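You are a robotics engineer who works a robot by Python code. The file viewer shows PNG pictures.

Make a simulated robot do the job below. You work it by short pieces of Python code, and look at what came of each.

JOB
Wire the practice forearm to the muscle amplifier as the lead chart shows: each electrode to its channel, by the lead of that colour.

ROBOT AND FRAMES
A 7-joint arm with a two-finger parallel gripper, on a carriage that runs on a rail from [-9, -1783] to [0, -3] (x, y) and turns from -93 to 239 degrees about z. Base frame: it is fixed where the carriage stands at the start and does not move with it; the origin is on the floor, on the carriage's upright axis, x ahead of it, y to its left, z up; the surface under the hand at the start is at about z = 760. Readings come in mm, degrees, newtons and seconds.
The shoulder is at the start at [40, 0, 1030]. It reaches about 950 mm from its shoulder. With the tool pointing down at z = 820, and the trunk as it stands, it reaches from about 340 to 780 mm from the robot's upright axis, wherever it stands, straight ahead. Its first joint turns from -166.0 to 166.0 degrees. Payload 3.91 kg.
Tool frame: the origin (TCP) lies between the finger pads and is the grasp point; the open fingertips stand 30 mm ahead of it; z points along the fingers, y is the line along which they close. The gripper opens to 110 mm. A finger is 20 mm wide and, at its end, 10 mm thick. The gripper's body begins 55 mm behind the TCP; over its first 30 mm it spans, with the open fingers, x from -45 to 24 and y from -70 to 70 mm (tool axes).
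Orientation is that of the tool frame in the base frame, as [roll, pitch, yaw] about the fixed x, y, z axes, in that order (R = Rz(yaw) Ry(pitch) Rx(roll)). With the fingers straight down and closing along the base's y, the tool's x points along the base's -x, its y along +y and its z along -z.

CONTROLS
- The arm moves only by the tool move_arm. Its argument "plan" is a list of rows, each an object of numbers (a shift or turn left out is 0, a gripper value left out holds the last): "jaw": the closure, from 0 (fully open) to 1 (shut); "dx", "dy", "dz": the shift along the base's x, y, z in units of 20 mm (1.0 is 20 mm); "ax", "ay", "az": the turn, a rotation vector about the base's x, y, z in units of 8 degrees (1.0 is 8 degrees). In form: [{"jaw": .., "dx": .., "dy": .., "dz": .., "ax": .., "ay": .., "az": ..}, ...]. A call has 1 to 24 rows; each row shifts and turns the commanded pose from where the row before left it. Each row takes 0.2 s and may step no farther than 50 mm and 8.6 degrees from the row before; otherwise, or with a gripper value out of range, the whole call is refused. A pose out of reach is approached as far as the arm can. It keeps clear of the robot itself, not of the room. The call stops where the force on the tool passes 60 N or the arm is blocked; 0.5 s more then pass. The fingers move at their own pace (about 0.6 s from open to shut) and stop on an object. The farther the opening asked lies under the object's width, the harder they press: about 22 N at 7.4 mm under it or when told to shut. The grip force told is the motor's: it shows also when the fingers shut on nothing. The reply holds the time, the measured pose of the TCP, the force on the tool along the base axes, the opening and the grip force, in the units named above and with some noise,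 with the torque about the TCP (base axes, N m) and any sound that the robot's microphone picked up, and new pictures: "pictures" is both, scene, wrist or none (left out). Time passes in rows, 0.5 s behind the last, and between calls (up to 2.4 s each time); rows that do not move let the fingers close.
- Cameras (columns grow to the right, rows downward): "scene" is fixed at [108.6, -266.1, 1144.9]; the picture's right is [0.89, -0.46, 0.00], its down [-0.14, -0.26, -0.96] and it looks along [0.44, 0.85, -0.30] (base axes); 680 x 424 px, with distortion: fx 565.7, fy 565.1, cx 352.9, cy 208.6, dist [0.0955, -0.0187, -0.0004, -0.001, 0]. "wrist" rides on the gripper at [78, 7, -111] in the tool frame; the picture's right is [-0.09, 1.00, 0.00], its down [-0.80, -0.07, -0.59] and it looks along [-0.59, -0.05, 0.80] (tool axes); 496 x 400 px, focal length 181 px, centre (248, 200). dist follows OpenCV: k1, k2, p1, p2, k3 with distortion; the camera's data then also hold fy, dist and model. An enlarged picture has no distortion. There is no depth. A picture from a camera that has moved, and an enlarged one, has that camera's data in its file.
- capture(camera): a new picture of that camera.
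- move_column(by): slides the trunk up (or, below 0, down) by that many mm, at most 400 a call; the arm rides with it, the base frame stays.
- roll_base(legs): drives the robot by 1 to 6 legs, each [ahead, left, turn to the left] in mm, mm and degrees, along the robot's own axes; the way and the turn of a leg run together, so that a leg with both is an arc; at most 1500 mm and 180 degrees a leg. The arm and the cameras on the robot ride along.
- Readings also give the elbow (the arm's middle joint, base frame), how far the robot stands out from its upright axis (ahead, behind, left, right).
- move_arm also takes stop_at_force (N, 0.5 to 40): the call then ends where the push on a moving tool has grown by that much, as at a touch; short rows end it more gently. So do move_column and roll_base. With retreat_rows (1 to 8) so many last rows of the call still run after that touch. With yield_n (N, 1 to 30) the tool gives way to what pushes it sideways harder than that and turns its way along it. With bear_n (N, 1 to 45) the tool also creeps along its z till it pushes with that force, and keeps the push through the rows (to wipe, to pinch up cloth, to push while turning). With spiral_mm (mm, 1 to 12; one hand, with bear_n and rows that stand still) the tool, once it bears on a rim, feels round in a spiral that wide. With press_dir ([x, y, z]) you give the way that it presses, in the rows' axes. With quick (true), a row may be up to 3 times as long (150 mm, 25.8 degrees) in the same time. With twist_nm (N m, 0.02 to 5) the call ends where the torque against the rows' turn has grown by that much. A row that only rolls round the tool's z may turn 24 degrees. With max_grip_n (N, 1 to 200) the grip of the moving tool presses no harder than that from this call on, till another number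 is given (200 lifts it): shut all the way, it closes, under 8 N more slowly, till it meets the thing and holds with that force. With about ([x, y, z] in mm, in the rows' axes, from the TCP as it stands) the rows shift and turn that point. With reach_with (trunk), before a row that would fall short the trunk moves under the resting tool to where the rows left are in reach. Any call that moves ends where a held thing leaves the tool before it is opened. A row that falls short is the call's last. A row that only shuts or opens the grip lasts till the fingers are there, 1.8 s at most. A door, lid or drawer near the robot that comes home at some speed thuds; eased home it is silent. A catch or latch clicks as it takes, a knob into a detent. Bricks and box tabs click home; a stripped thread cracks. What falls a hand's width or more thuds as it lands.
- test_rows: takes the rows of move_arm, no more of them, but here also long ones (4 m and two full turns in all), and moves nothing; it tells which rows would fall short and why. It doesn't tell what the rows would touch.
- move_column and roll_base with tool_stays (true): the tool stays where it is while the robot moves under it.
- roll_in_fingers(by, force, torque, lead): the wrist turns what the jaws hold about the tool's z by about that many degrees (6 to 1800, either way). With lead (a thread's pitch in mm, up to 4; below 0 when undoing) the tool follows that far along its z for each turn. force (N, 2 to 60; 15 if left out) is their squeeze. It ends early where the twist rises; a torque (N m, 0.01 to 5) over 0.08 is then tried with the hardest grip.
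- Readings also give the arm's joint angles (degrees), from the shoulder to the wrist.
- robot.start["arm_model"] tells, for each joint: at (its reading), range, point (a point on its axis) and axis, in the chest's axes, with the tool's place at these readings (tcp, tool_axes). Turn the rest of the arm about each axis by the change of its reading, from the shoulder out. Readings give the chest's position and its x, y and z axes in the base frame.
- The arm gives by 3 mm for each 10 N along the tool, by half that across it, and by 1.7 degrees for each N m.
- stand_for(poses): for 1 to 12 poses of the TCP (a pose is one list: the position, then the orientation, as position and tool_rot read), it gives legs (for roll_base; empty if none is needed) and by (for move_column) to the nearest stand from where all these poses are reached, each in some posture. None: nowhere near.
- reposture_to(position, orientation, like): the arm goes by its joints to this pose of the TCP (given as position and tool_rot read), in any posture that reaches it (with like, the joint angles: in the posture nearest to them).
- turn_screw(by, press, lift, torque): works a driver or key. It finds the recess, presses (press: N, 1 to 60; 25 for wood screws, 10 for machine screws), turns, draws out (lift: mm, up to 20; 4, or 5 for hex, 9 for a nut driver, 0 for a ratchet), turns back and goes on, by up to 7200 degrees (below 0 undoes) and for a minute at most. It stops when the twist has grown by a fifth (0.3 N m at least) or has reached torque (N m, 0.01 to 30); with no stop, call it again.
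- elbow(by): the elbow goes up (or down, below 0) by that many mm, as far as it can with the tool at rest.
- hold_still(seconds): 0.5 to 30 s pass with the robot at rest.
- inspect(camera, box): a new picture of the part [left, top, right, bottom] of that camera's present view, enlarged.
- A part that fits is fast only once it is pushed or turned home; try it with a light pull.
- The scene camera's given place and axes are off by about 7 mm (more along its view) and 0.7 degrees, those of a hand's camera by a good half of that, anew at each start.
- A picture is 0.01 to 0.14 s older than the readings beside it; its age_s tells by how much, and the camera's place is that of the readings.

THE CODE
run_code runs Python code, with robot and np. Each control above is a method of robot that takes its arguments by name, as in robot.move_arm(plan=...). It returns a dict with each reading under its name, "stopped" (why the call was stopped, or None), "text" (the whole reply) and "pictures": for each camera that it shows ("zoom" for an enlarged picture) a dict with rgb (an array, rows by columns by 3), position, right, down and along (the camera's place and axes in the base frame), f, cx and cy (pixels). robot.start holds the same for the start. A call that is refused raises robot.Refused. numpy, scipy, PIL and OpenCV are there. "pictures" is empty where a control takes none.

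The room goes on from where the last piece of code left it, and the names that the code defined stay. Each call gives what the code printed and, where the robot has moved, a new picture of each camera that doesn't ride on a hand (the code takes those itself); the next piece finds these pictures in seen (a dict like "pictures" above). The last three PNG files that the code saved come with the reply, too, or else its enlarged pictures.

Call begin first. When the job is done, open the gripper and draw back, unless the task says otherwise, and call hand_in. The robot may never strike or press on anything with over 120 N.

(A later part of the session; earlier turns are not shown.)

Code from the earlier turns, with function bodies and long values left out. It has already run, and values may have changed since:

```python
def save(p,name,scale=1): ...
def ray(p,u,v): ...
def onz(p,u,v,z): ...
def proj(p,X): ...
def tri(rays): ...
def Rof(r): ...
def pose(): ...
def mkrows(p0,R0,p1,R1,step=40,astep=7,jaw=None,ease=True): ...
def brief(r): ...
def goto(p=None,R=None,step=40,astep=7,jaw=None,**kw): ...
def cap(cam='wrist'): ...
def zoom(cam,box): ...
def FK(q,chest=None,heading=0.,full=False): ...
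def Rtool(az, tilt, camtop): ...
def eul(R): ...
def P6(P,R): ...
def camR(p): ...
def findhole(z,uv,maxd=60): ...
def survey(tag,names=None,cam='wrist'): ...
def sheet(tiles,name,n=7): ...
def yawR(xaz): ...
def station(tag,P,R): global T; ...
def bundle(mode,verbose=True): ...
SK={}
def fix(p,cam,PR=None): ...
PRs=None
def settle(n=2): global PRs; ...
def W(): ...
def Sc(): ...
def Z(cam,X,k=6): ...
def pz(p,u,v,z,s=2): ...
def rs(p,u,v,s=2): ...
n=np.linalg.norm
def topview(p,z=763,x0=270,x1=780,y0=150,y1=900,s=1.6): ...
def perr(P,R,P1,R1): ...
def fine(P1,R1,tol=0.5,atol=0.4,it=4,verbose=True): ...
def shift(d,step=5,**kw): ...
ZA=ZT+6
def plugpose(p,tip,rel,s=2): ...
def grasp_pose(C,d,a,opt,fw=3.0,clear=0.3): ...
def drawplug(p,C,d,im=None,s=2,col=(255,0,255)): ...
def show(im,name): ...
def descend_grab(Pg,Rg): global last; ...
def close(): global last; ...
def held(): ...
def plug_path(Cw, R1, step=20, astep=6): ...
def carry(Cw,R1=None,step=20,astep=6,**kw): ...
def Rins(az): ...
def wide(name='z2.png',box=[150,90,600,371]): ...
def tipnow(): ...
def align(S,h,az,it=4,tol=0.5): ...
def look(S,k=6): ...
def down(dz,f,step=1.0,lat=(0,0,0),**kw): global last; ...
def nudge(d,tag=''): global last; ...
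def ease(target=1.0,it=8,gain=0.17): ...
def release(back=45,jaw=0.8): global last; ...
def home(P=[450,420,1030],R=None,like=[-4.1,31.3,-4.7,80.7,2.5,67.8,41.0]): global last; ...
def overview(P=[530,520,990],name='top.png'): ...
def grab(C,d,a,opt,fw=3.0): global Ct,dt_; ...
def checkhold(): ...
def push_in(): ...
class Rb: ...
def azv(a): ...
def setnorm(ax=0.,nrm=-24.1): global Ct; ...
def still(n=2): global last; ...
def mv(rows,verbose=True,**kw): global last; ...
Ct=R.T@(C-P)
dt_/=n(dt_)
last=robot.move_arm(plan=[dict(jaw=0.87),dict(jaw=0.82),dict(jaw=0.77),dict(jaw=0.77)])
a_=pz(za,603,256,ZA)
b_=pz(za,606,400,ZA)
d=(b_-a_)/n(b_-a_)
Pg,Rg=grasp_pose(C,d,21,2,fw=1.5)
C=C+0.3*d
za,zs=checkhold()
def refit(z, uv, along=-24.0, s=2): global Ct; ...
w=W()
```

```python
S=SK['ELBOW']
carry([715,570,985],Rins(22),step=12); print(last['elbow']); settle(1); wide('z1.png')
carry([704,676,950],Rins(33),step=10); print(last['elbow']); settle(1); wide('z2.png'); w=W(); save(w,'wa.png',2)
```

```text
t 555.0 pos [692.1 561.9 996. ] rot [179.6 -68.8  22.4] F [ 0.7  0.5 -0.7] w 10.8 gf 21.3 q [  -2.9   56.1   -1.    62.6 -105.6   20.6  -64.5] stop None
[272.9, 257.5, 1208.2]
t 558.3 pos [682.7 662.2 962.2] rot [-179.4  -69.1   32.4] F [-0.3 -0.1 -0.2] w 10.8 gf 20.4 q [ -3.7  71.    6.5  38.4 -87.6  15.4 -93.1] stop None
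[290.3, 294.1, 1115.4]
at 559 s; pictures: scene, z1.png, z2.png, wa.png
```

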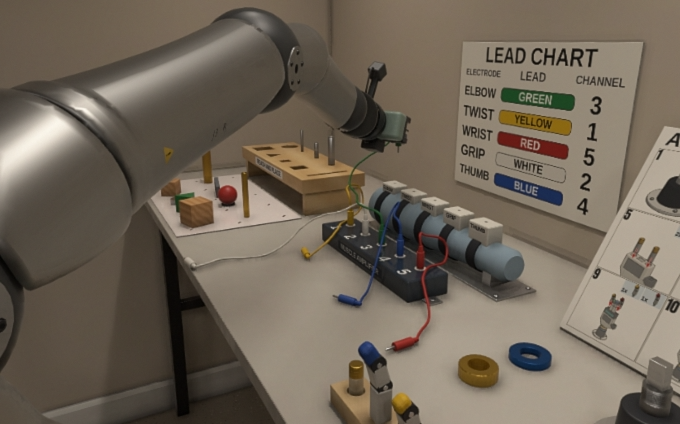

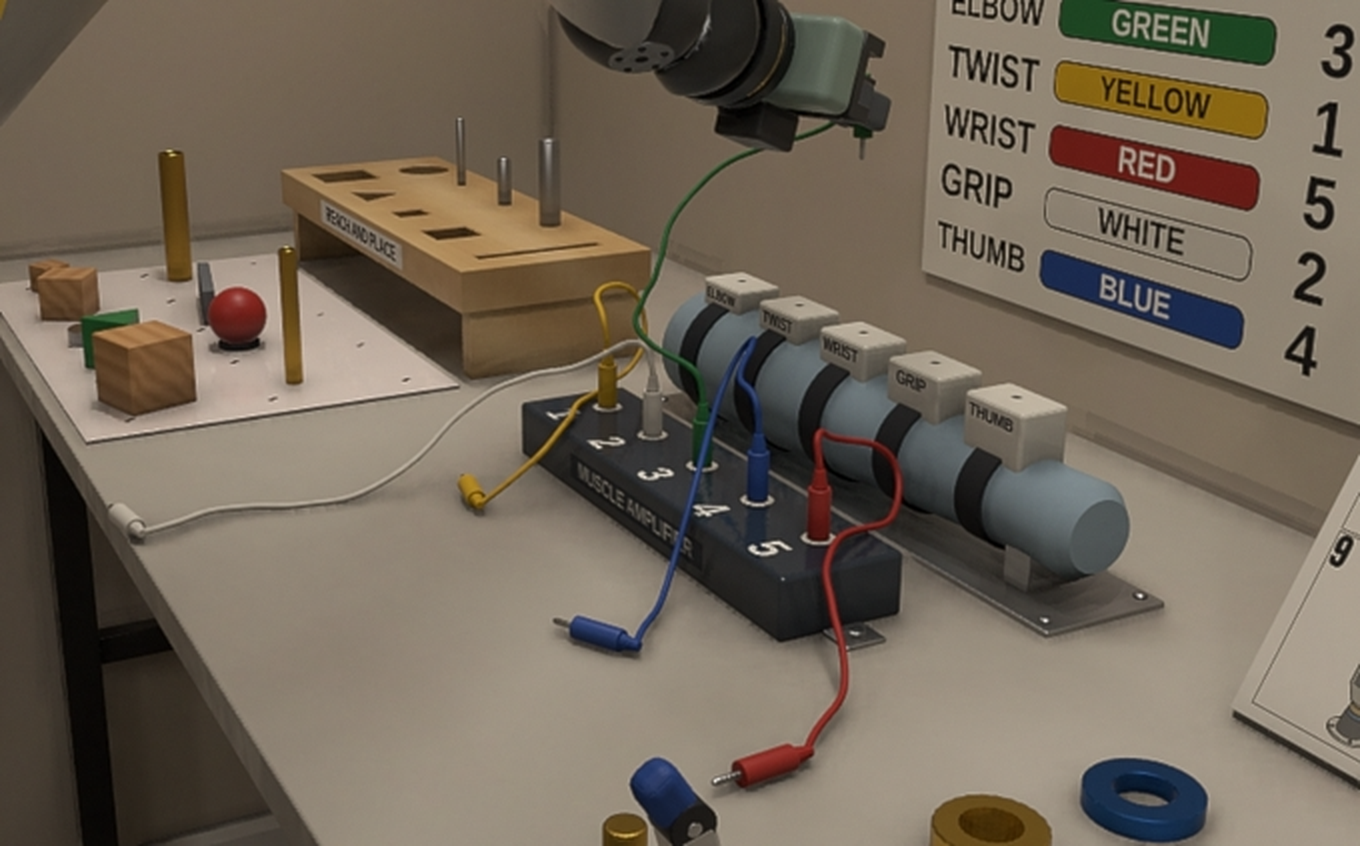

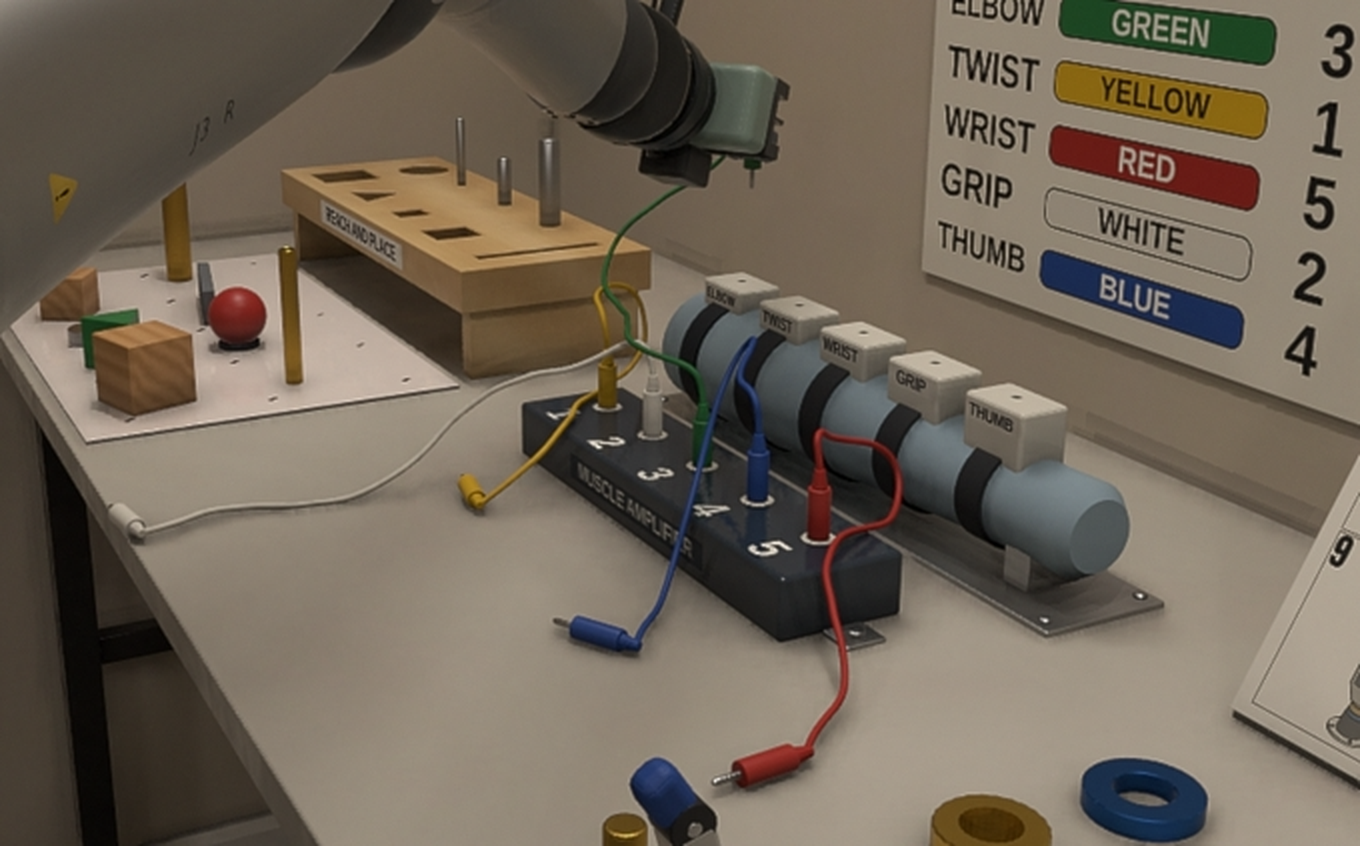

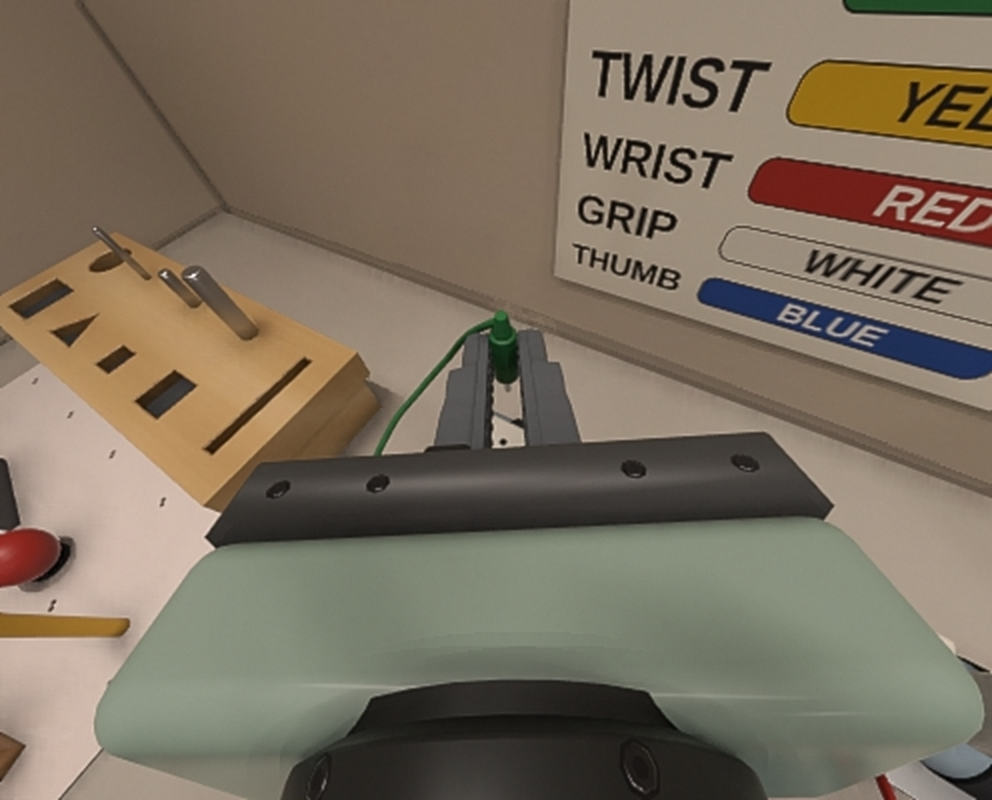

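```python
print(robot.test_rows(plan=plug_path(S+[0,0,8],Rins(35),step=6))['text'])
carry(S+[0,0,55],Rins(35),step=6,stop_at_force=5)
carry(S+[0,0,36],Rins(35),step=4,stop_at_force=5)
align(S,7,35,it=2); zw,zs=look(S); wide('z3.png')
```

```text
every row is in reach
t 560.8 pos [684.  668.3 923. ] rot [-179.4  -69.    34.6] F [-0.4 -0.3 -0.3] w 10.8 gf 20.6 q [ -4.3  75.8   4.5  34.7 -89.6  12.4 -90.1] stop None
t 562.3 pos [681.9 668.2 904.3] rot [179.5 -69.2  35.5] F [ 0.3  1.  -0.3] w 10.8 gf 21.1 q [ -5.6  77.4   0.9  34.5 -94.1  11.7 -82.5] stop None
align 2 err [-0.88  0.22 -0.31] lean 0.24 F [-0.08  0.19 -0.26] q [ -5.2  78.2   2.2  33.  -91.8  12.  -86.1]
at 565 s; pictures: scene, z1.png, z2.png, z3.png
```

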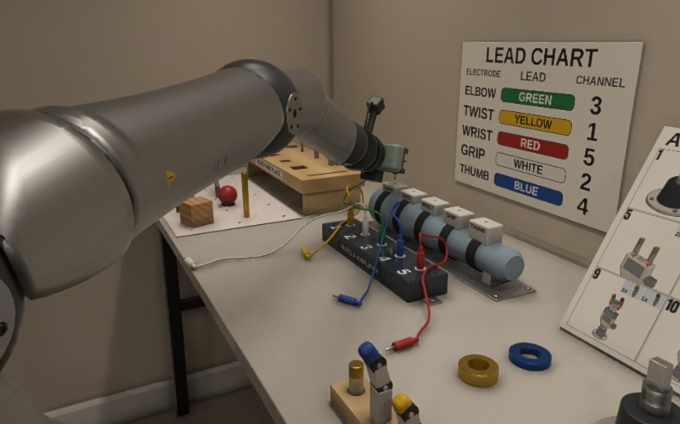

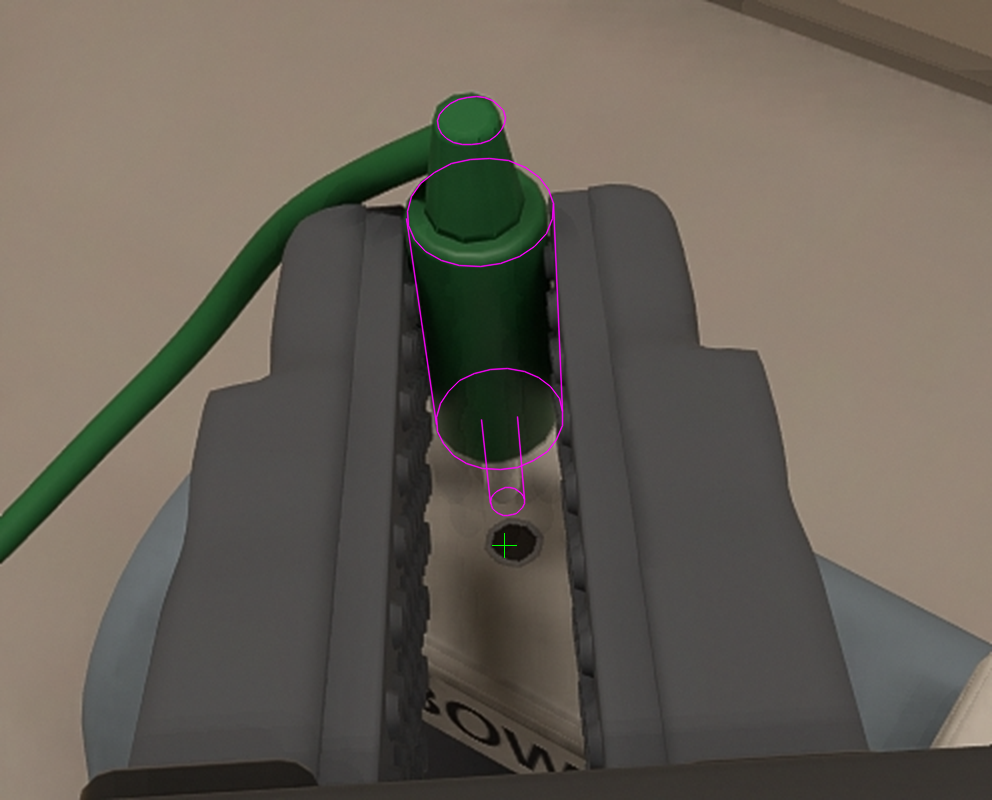

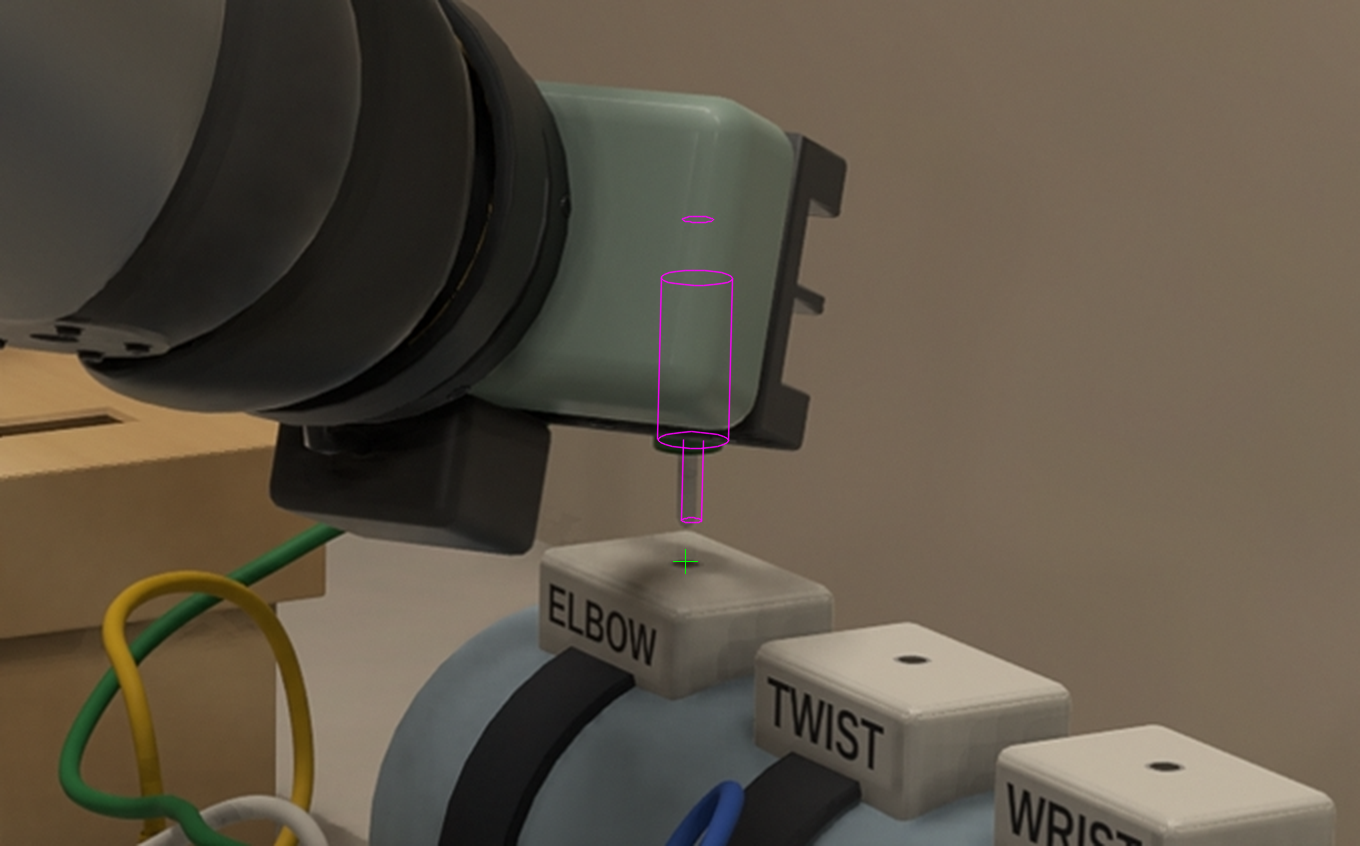

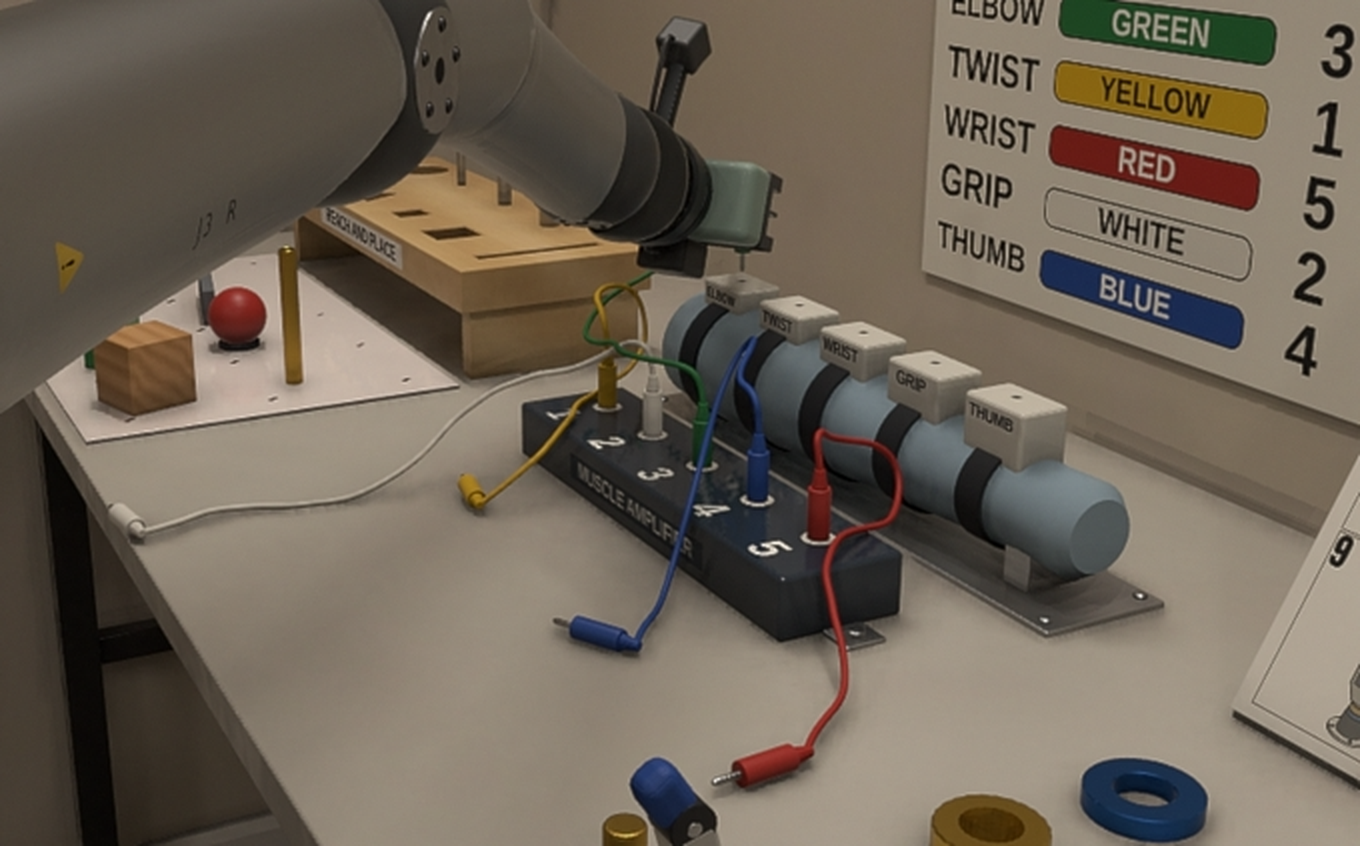

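```python
down(4,3)
push_in(); zw,zs=look(S)
```

```text
down: tip-S [0.15 1.72 3.11] F [ 0.9  0.1 -0.4] [-0.07  0.36  0.62] T [0.01, -0.01, 0.01] w 10.8 stop  []
down: tip-S [-0.25  0.06  0.42] F [ 0.7 -0.9  0.8] [-0.18 -0.61  1.06] T [-0.08, 0.0, -0.05] w 10.8 stop stopped in row 6: the force on the tool  []
NOT IN
at 569 s; pictures: scene, z1.png, z2.png
```

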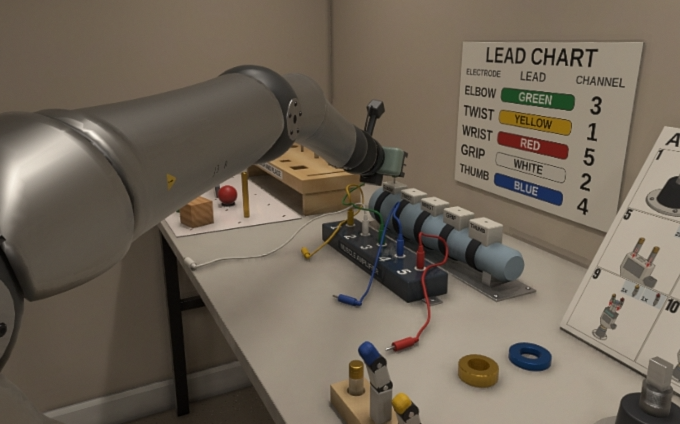

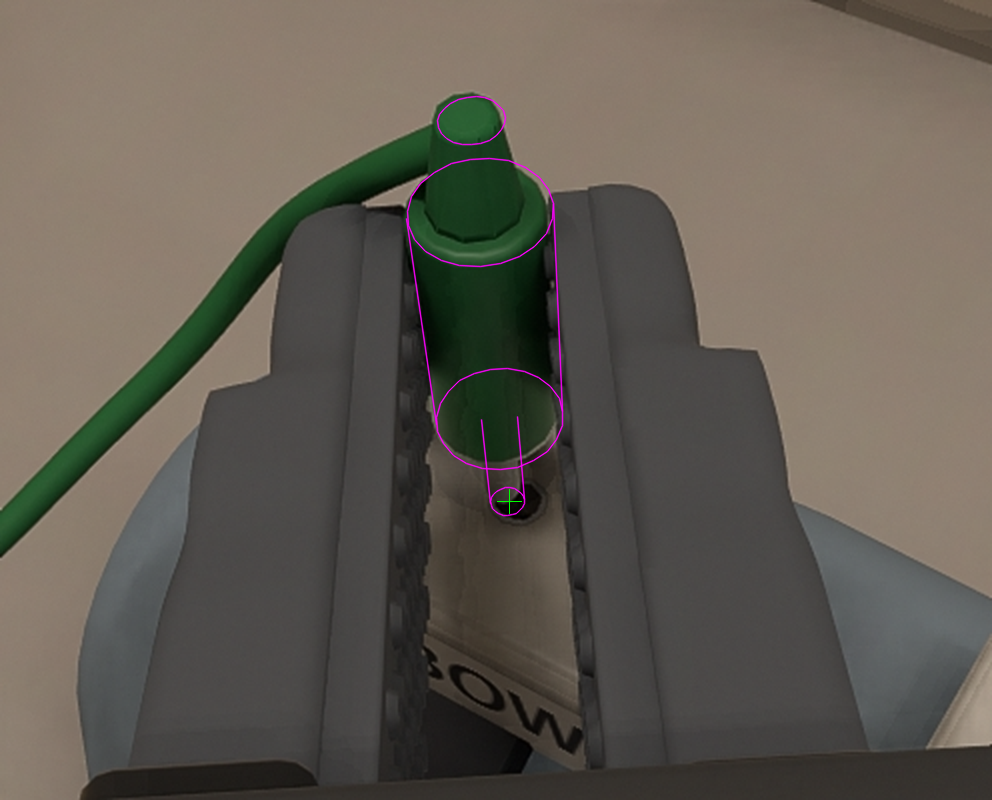

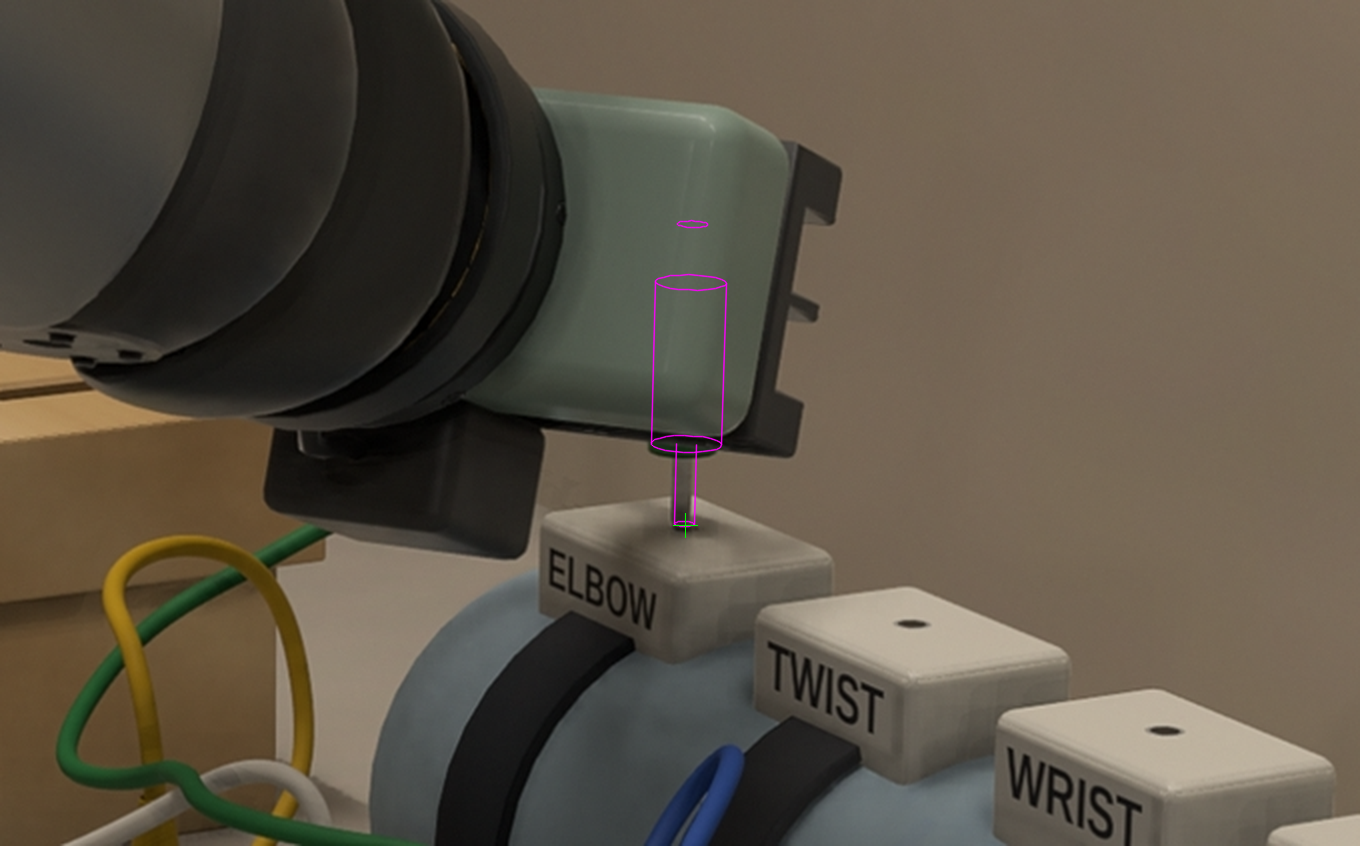

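```python
P,R=PRs; h=R[:,2].copy(); h[2]=0; h/=n(h)
nudge(1.5*R[:,1]-0.6*h+[0,0,0.5],'shift')
zw,zs=look(S)
```

```text
shift tip-S [1.24 0.77 0.52] F [-0.02  0.25  0.15]
at 570 s; pictures: scene, z1.png, z2.png
```

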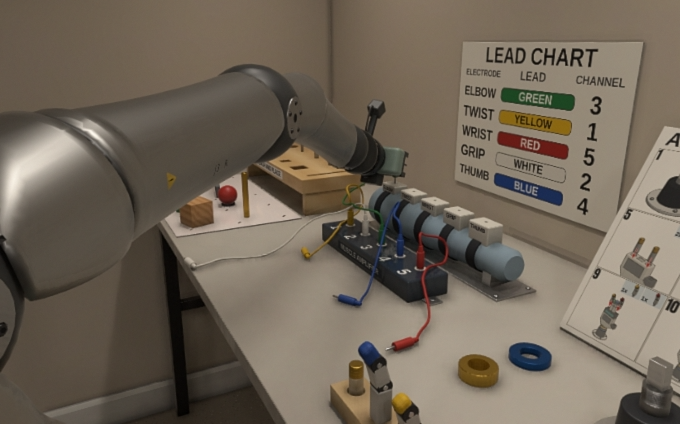

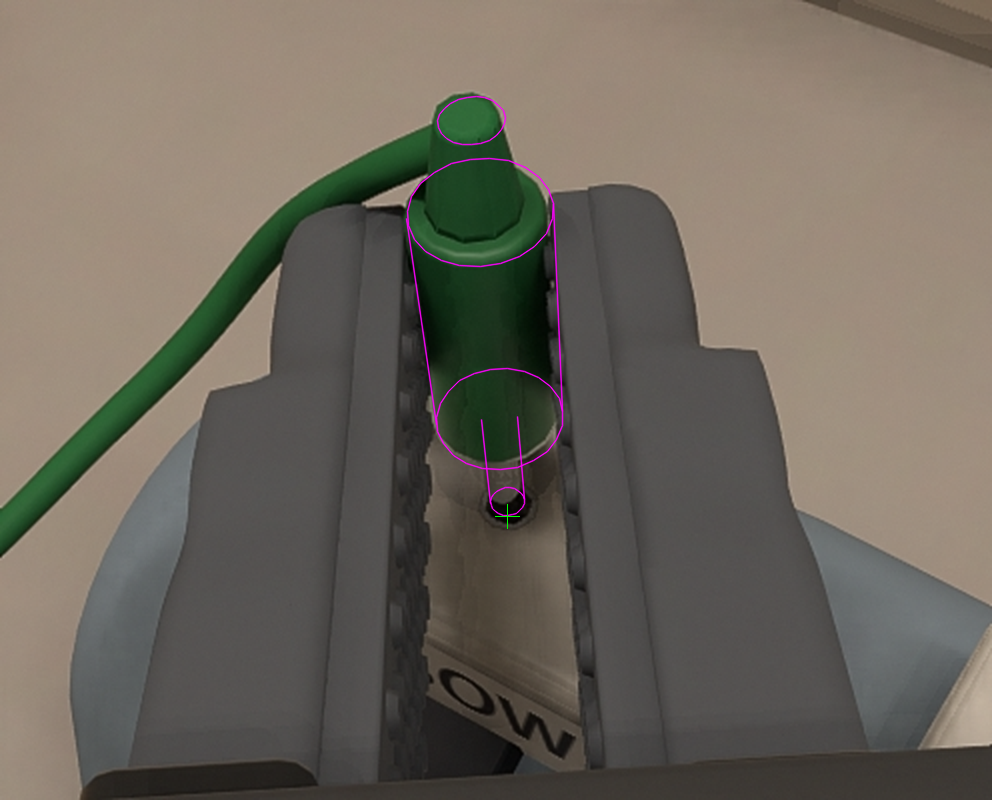

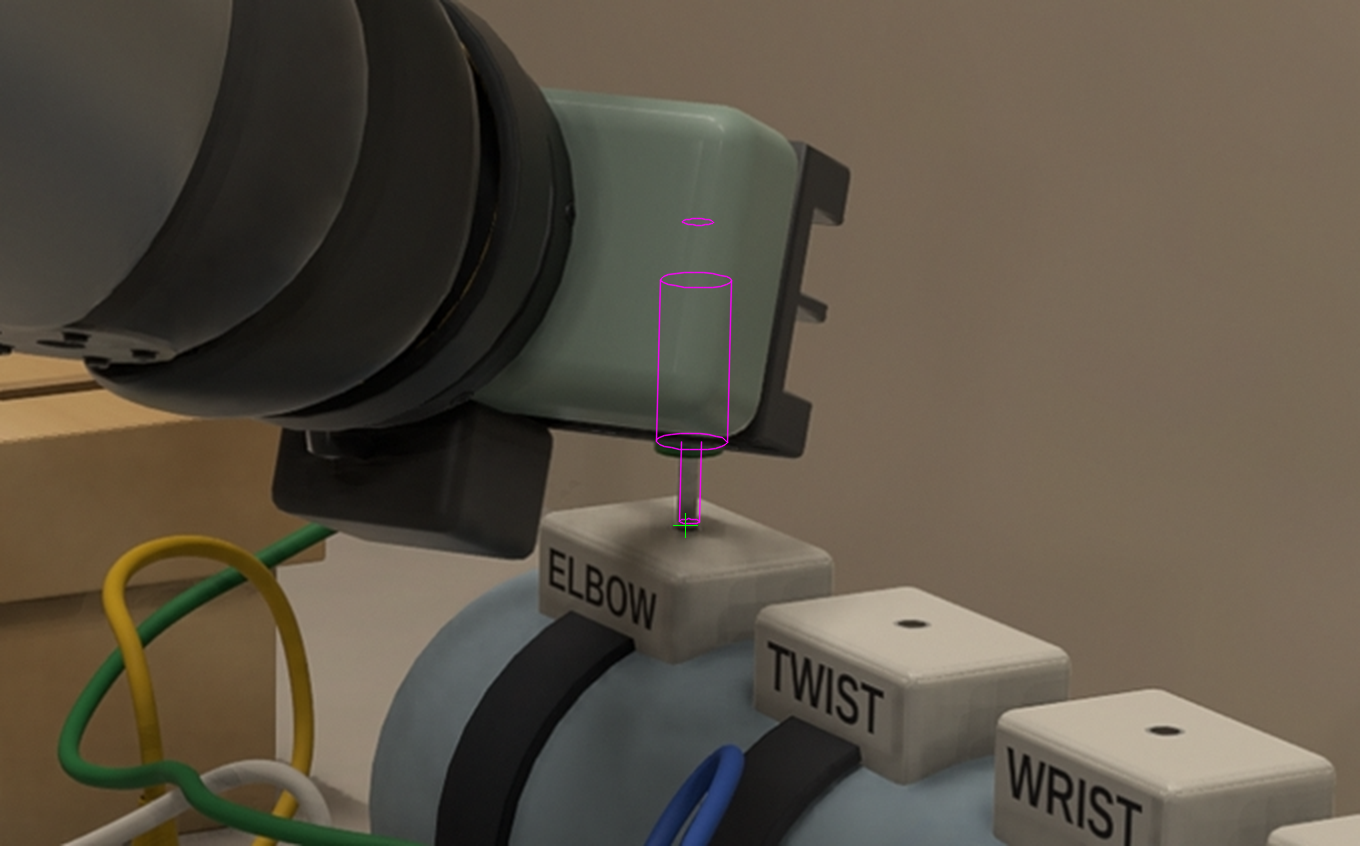

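```python
nudge(-1.2*h,'shift')
down(5,4); zw,zs=look(S)
```

```text
shift tip-S [ 0.64  0.17 -0.18] F [-0.06 -0.35 -0.3 ]
down: tip-S [-0.6  -1.69 -3.83] F [ 0.2 -0.3  2.5] [-0.47 -0.82  2.34] T [0.01, -0.04, -0.01] w 10.8 stop  []
at 573 s; pictures: scene, z1.png, z2.png
```

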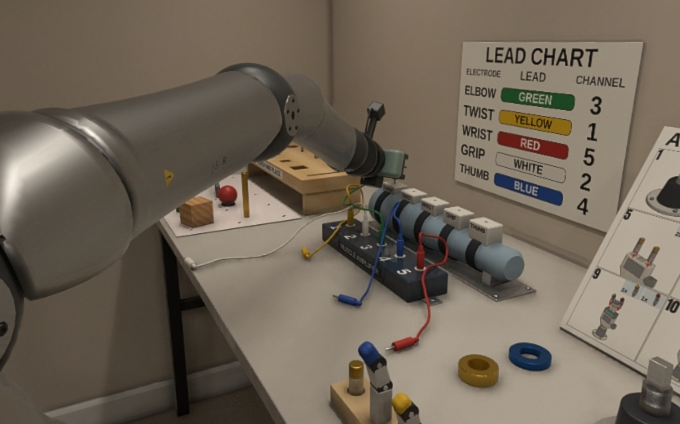

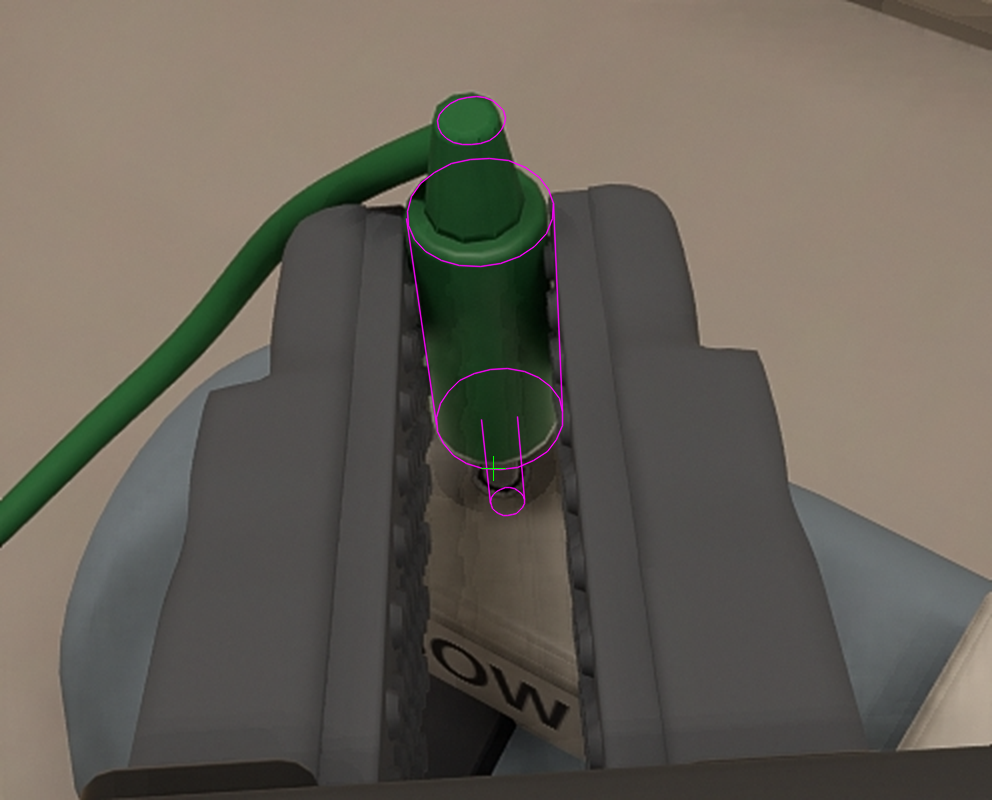

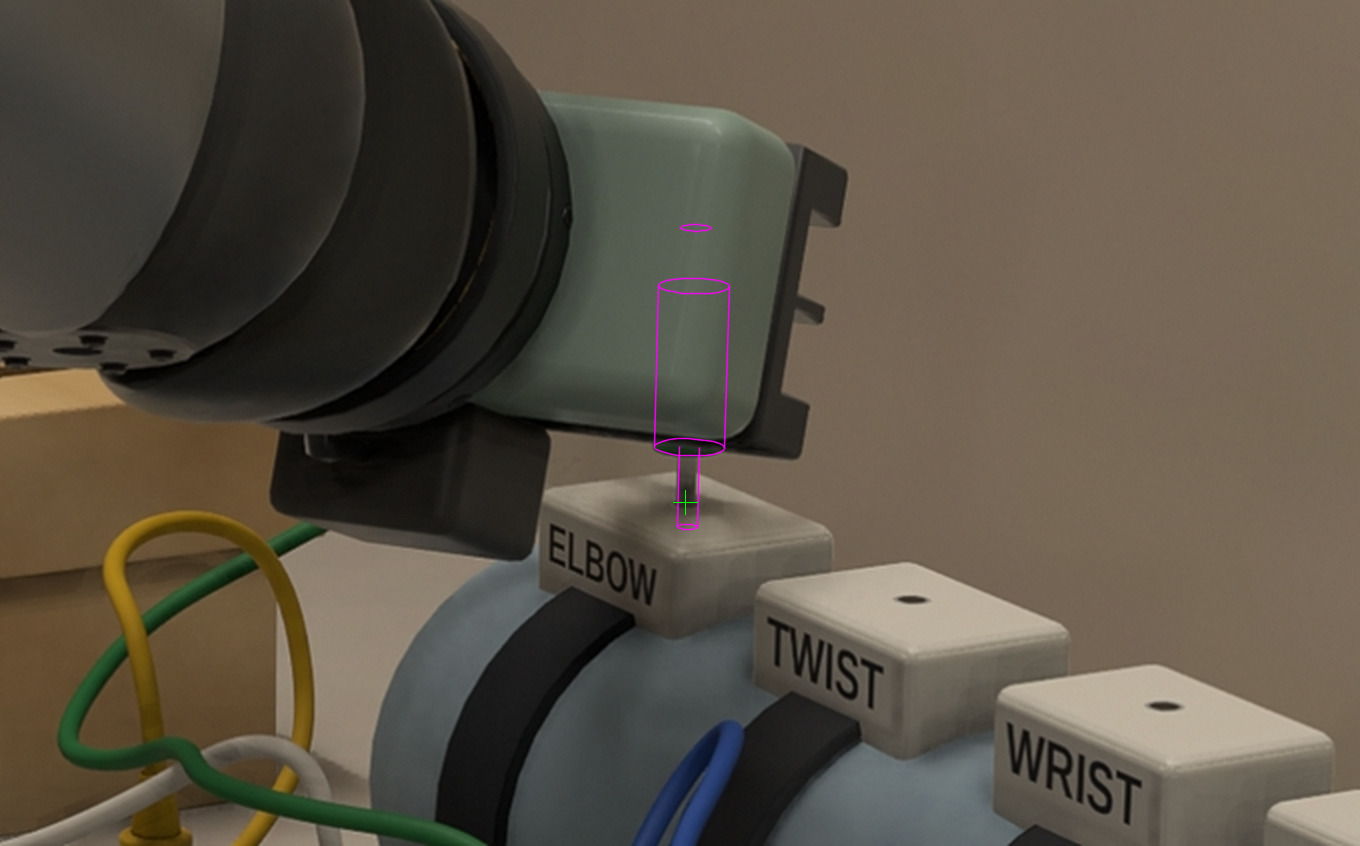

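```python
def push_on():
    for i in range(8):
        F=np.array(last['mean force'])
        down(3,10,lat=np.r_[np.clip(F[:2]*0.15,-0.6,0.6),0])
        if last['mean force'][2]>12 or (tipnow()-S)[2]<-16.5: break
push_on(); zw,zs=look(S)
```

```text
down: tip-S [-0.35 -1.09 -6.89] F [ 1.3 -0.4  3.1] [ 1.4  -1.05  2.84] T [0.02, -0.11, -0.06] w 10.8 stop  []
down: tip-S [ 0.81 -0.41 -7.15] F [-0.9 -2.   5.6] [-1.4  -1.72  5.03] T [0.0, -0.05, 0.01] w 10.8 stop  []
down: tip-S [ -0.03  -0.41 -10.47] F [-0.9 -0.1  8.4] [-0.32 -1.27  8.3 ] T [0.07, -0.18, -0.04] w 10.8 stop  []
down: tip-S [ -0.19  -0.54 -12.4 ] F [-2.3 -3.1  5.9] [-2.25 -2.79  6.99] T [0.03, -0.1, -0.05] w 10.8 stop  ['heard: snap']
down: tip-S [ -0.77  -0.76 -13.57] F [-1.2 -1.5  9.5] [-2.05 -1.55  9.5 ] T [0.1, -0.17, -0.01] w 10.8 stop  []
down: tip-S [ -0.82  -0.7  -13.58] F [-0.4  0.4 15. ] [-1.42 -0.28 15.11] T [0.18, -0.23, -0.01] w 10.8 stop  []
at 582 s; pictures: scene, z1.png, z2.png
```

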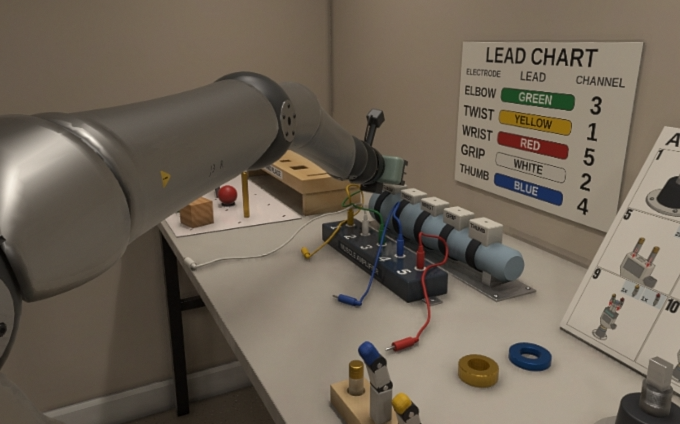

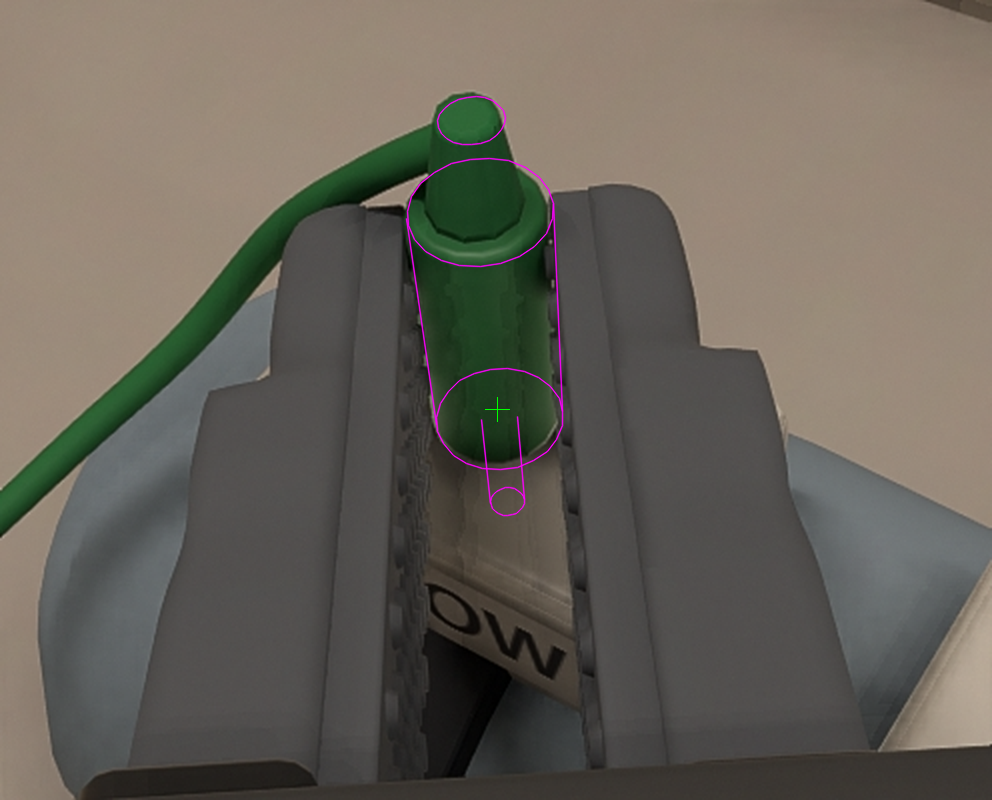

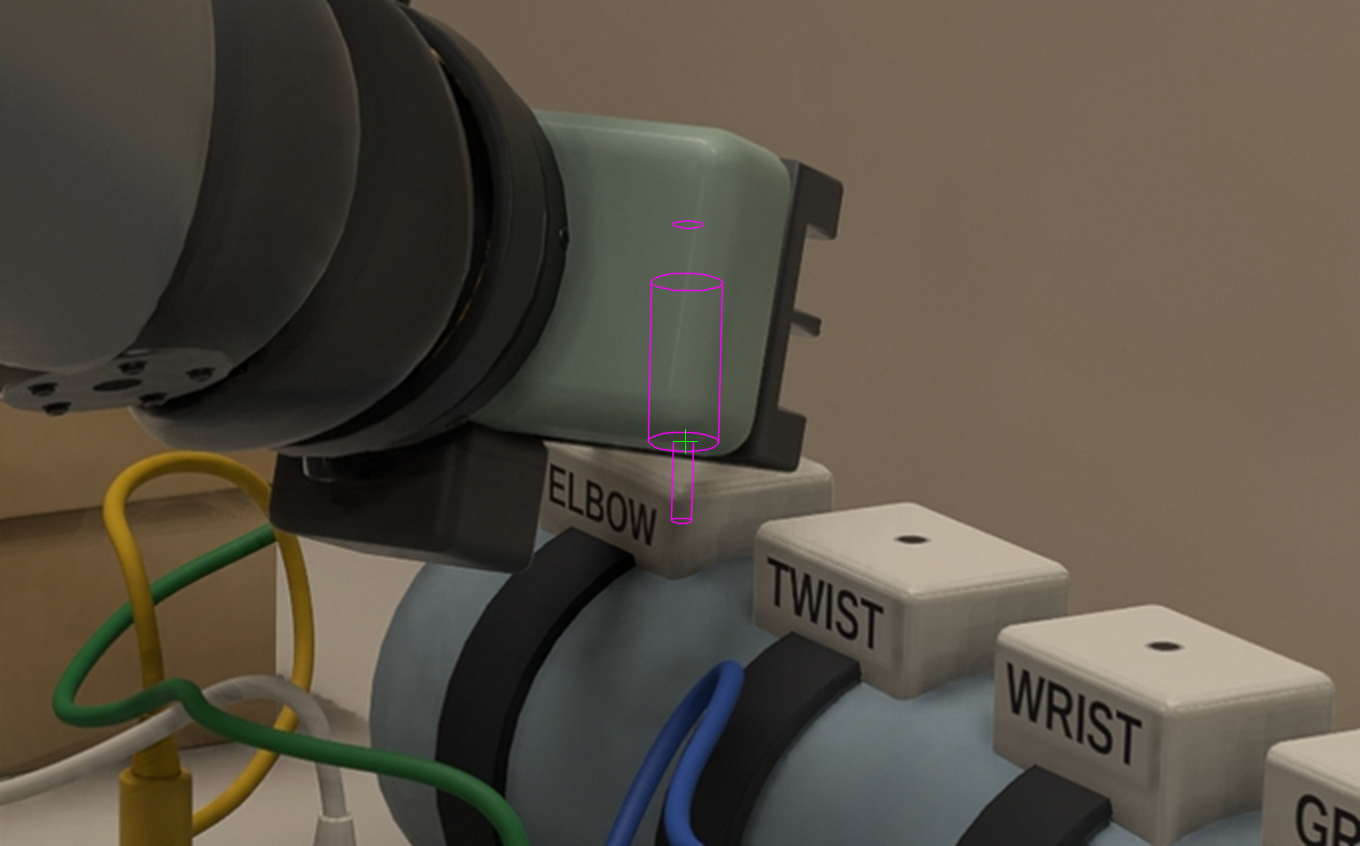

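```python
ease(-2.0); ease(1.0,it=2)
def release2():
    global last
    last=robot.move_arm(plan=[dict(jaw=0.82),dict(jaw=0.82)])
    P,R=pose(); goto(P-28*R[:,2]+[0,0,4],R,step=4,stop_at_force=5); settle(1)
    z=W(); save(z,'wa.png',2)
release2()
```

```text
ease tip-S [ -0.77  -0.75 -13.53] F [-0.45  0.53 12.03]
ease tip-S [ -0.88  -0.83 -13.66] F [-0.92 -0.57  8.25]
ease tip-S [ -0.74  -0.89 -13.57] F [1.73 1.46 6.67]
ease tip-S [ -0.74  -0.89 -13.57] F [3.94 3.14 4.39]
ease tip-S [ -0.87  -0.82 -13.6 ] F [1.1  1.15 3.66]
ease tip-S [ -0.83  -0.87 -13.5 ] F [3.01 1.59 1.84]
ease tip-S [ -0.97  -0.84 -13.53] F [ 2.58 -0.87  0.16]
ease tip-S [ -0.89  -0.9  -13.52] F [ 0.75 -0.27 -1.63]
ease tip-S [ -0.84  -0.84 -13.48] F [ 0.03 -0.38 -1.89]
ease tip-S [ -0.94  -0.83 -13.53] F [-0.49 -0.44  1.64]
t 595.9 pos [660.9 653.  896.4] rot [-179.4  -69.1   34.5] F [-0.1  0.2  0.9] w 19.9 gf 0.0 q [  -5.6   70.8    1.2   49.4 -127.    15.   -48.5] stop None
at 596 s; pictures: scene, wa.png
```

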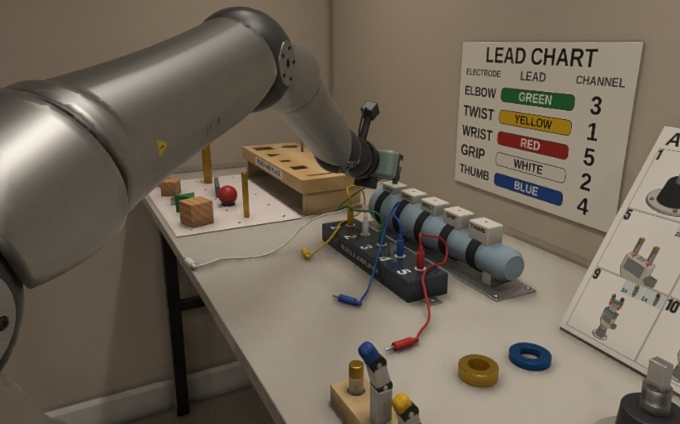

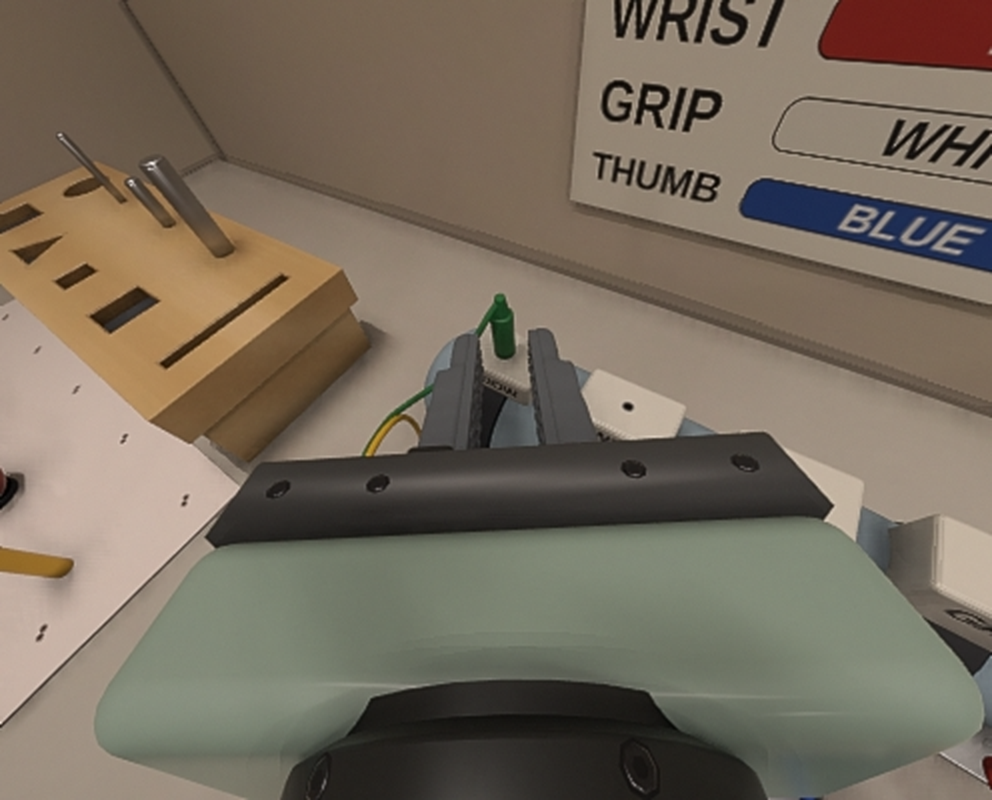

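```python
shift([-10,-7,90],step=12)
goto([560,590,1000],Rtool(10,40,True),step=25,jaw=0.0); settle(1); print(last['elbow'])
w=W(); save(w,'wa.png',2)
goto([470,600,960],Rtool(0,25,True),step=25); settle(1)
w=W(); z=fix(zoom('wrist',[120,20,380,230]),'wrist',PRs); save(z,'z1.png',2)
zs=wide('z2.png',[270,150,470,275])
```

```text
t 598.6 pos [651.7 645.5 985.4] rot [-179.5  -69.1   34.6] F [0.  0.3 0.8] w 19.9 gf 0.0 q [  -9.3   60.7   -6.5   55.6 -112.3   10.2  -57.4] stop None
t 600.3 pos [559.9 590.5 998.1] rot [179.5 -40.1  10.4] F [-0.9 -0.2  0. ] w 110.0 gf 0.0 q [  -5.6   52.    14.1   57.8  -51.4   50.4 -110.4] stop None
[242.9, 269.8, 1236.1]
t 601.9 pos [468.6 599.2 962.3] rot [180.  -25.   -0.2] F [ 0.5  0.1 -0.1] w 110.0 gf 0.0 q [  -8.5   52.8   18.1   58.4  -40.9   62.6 -103.4] stop None
at 602 s; pictures: scene, wa.png, z1.png, z2.png
```

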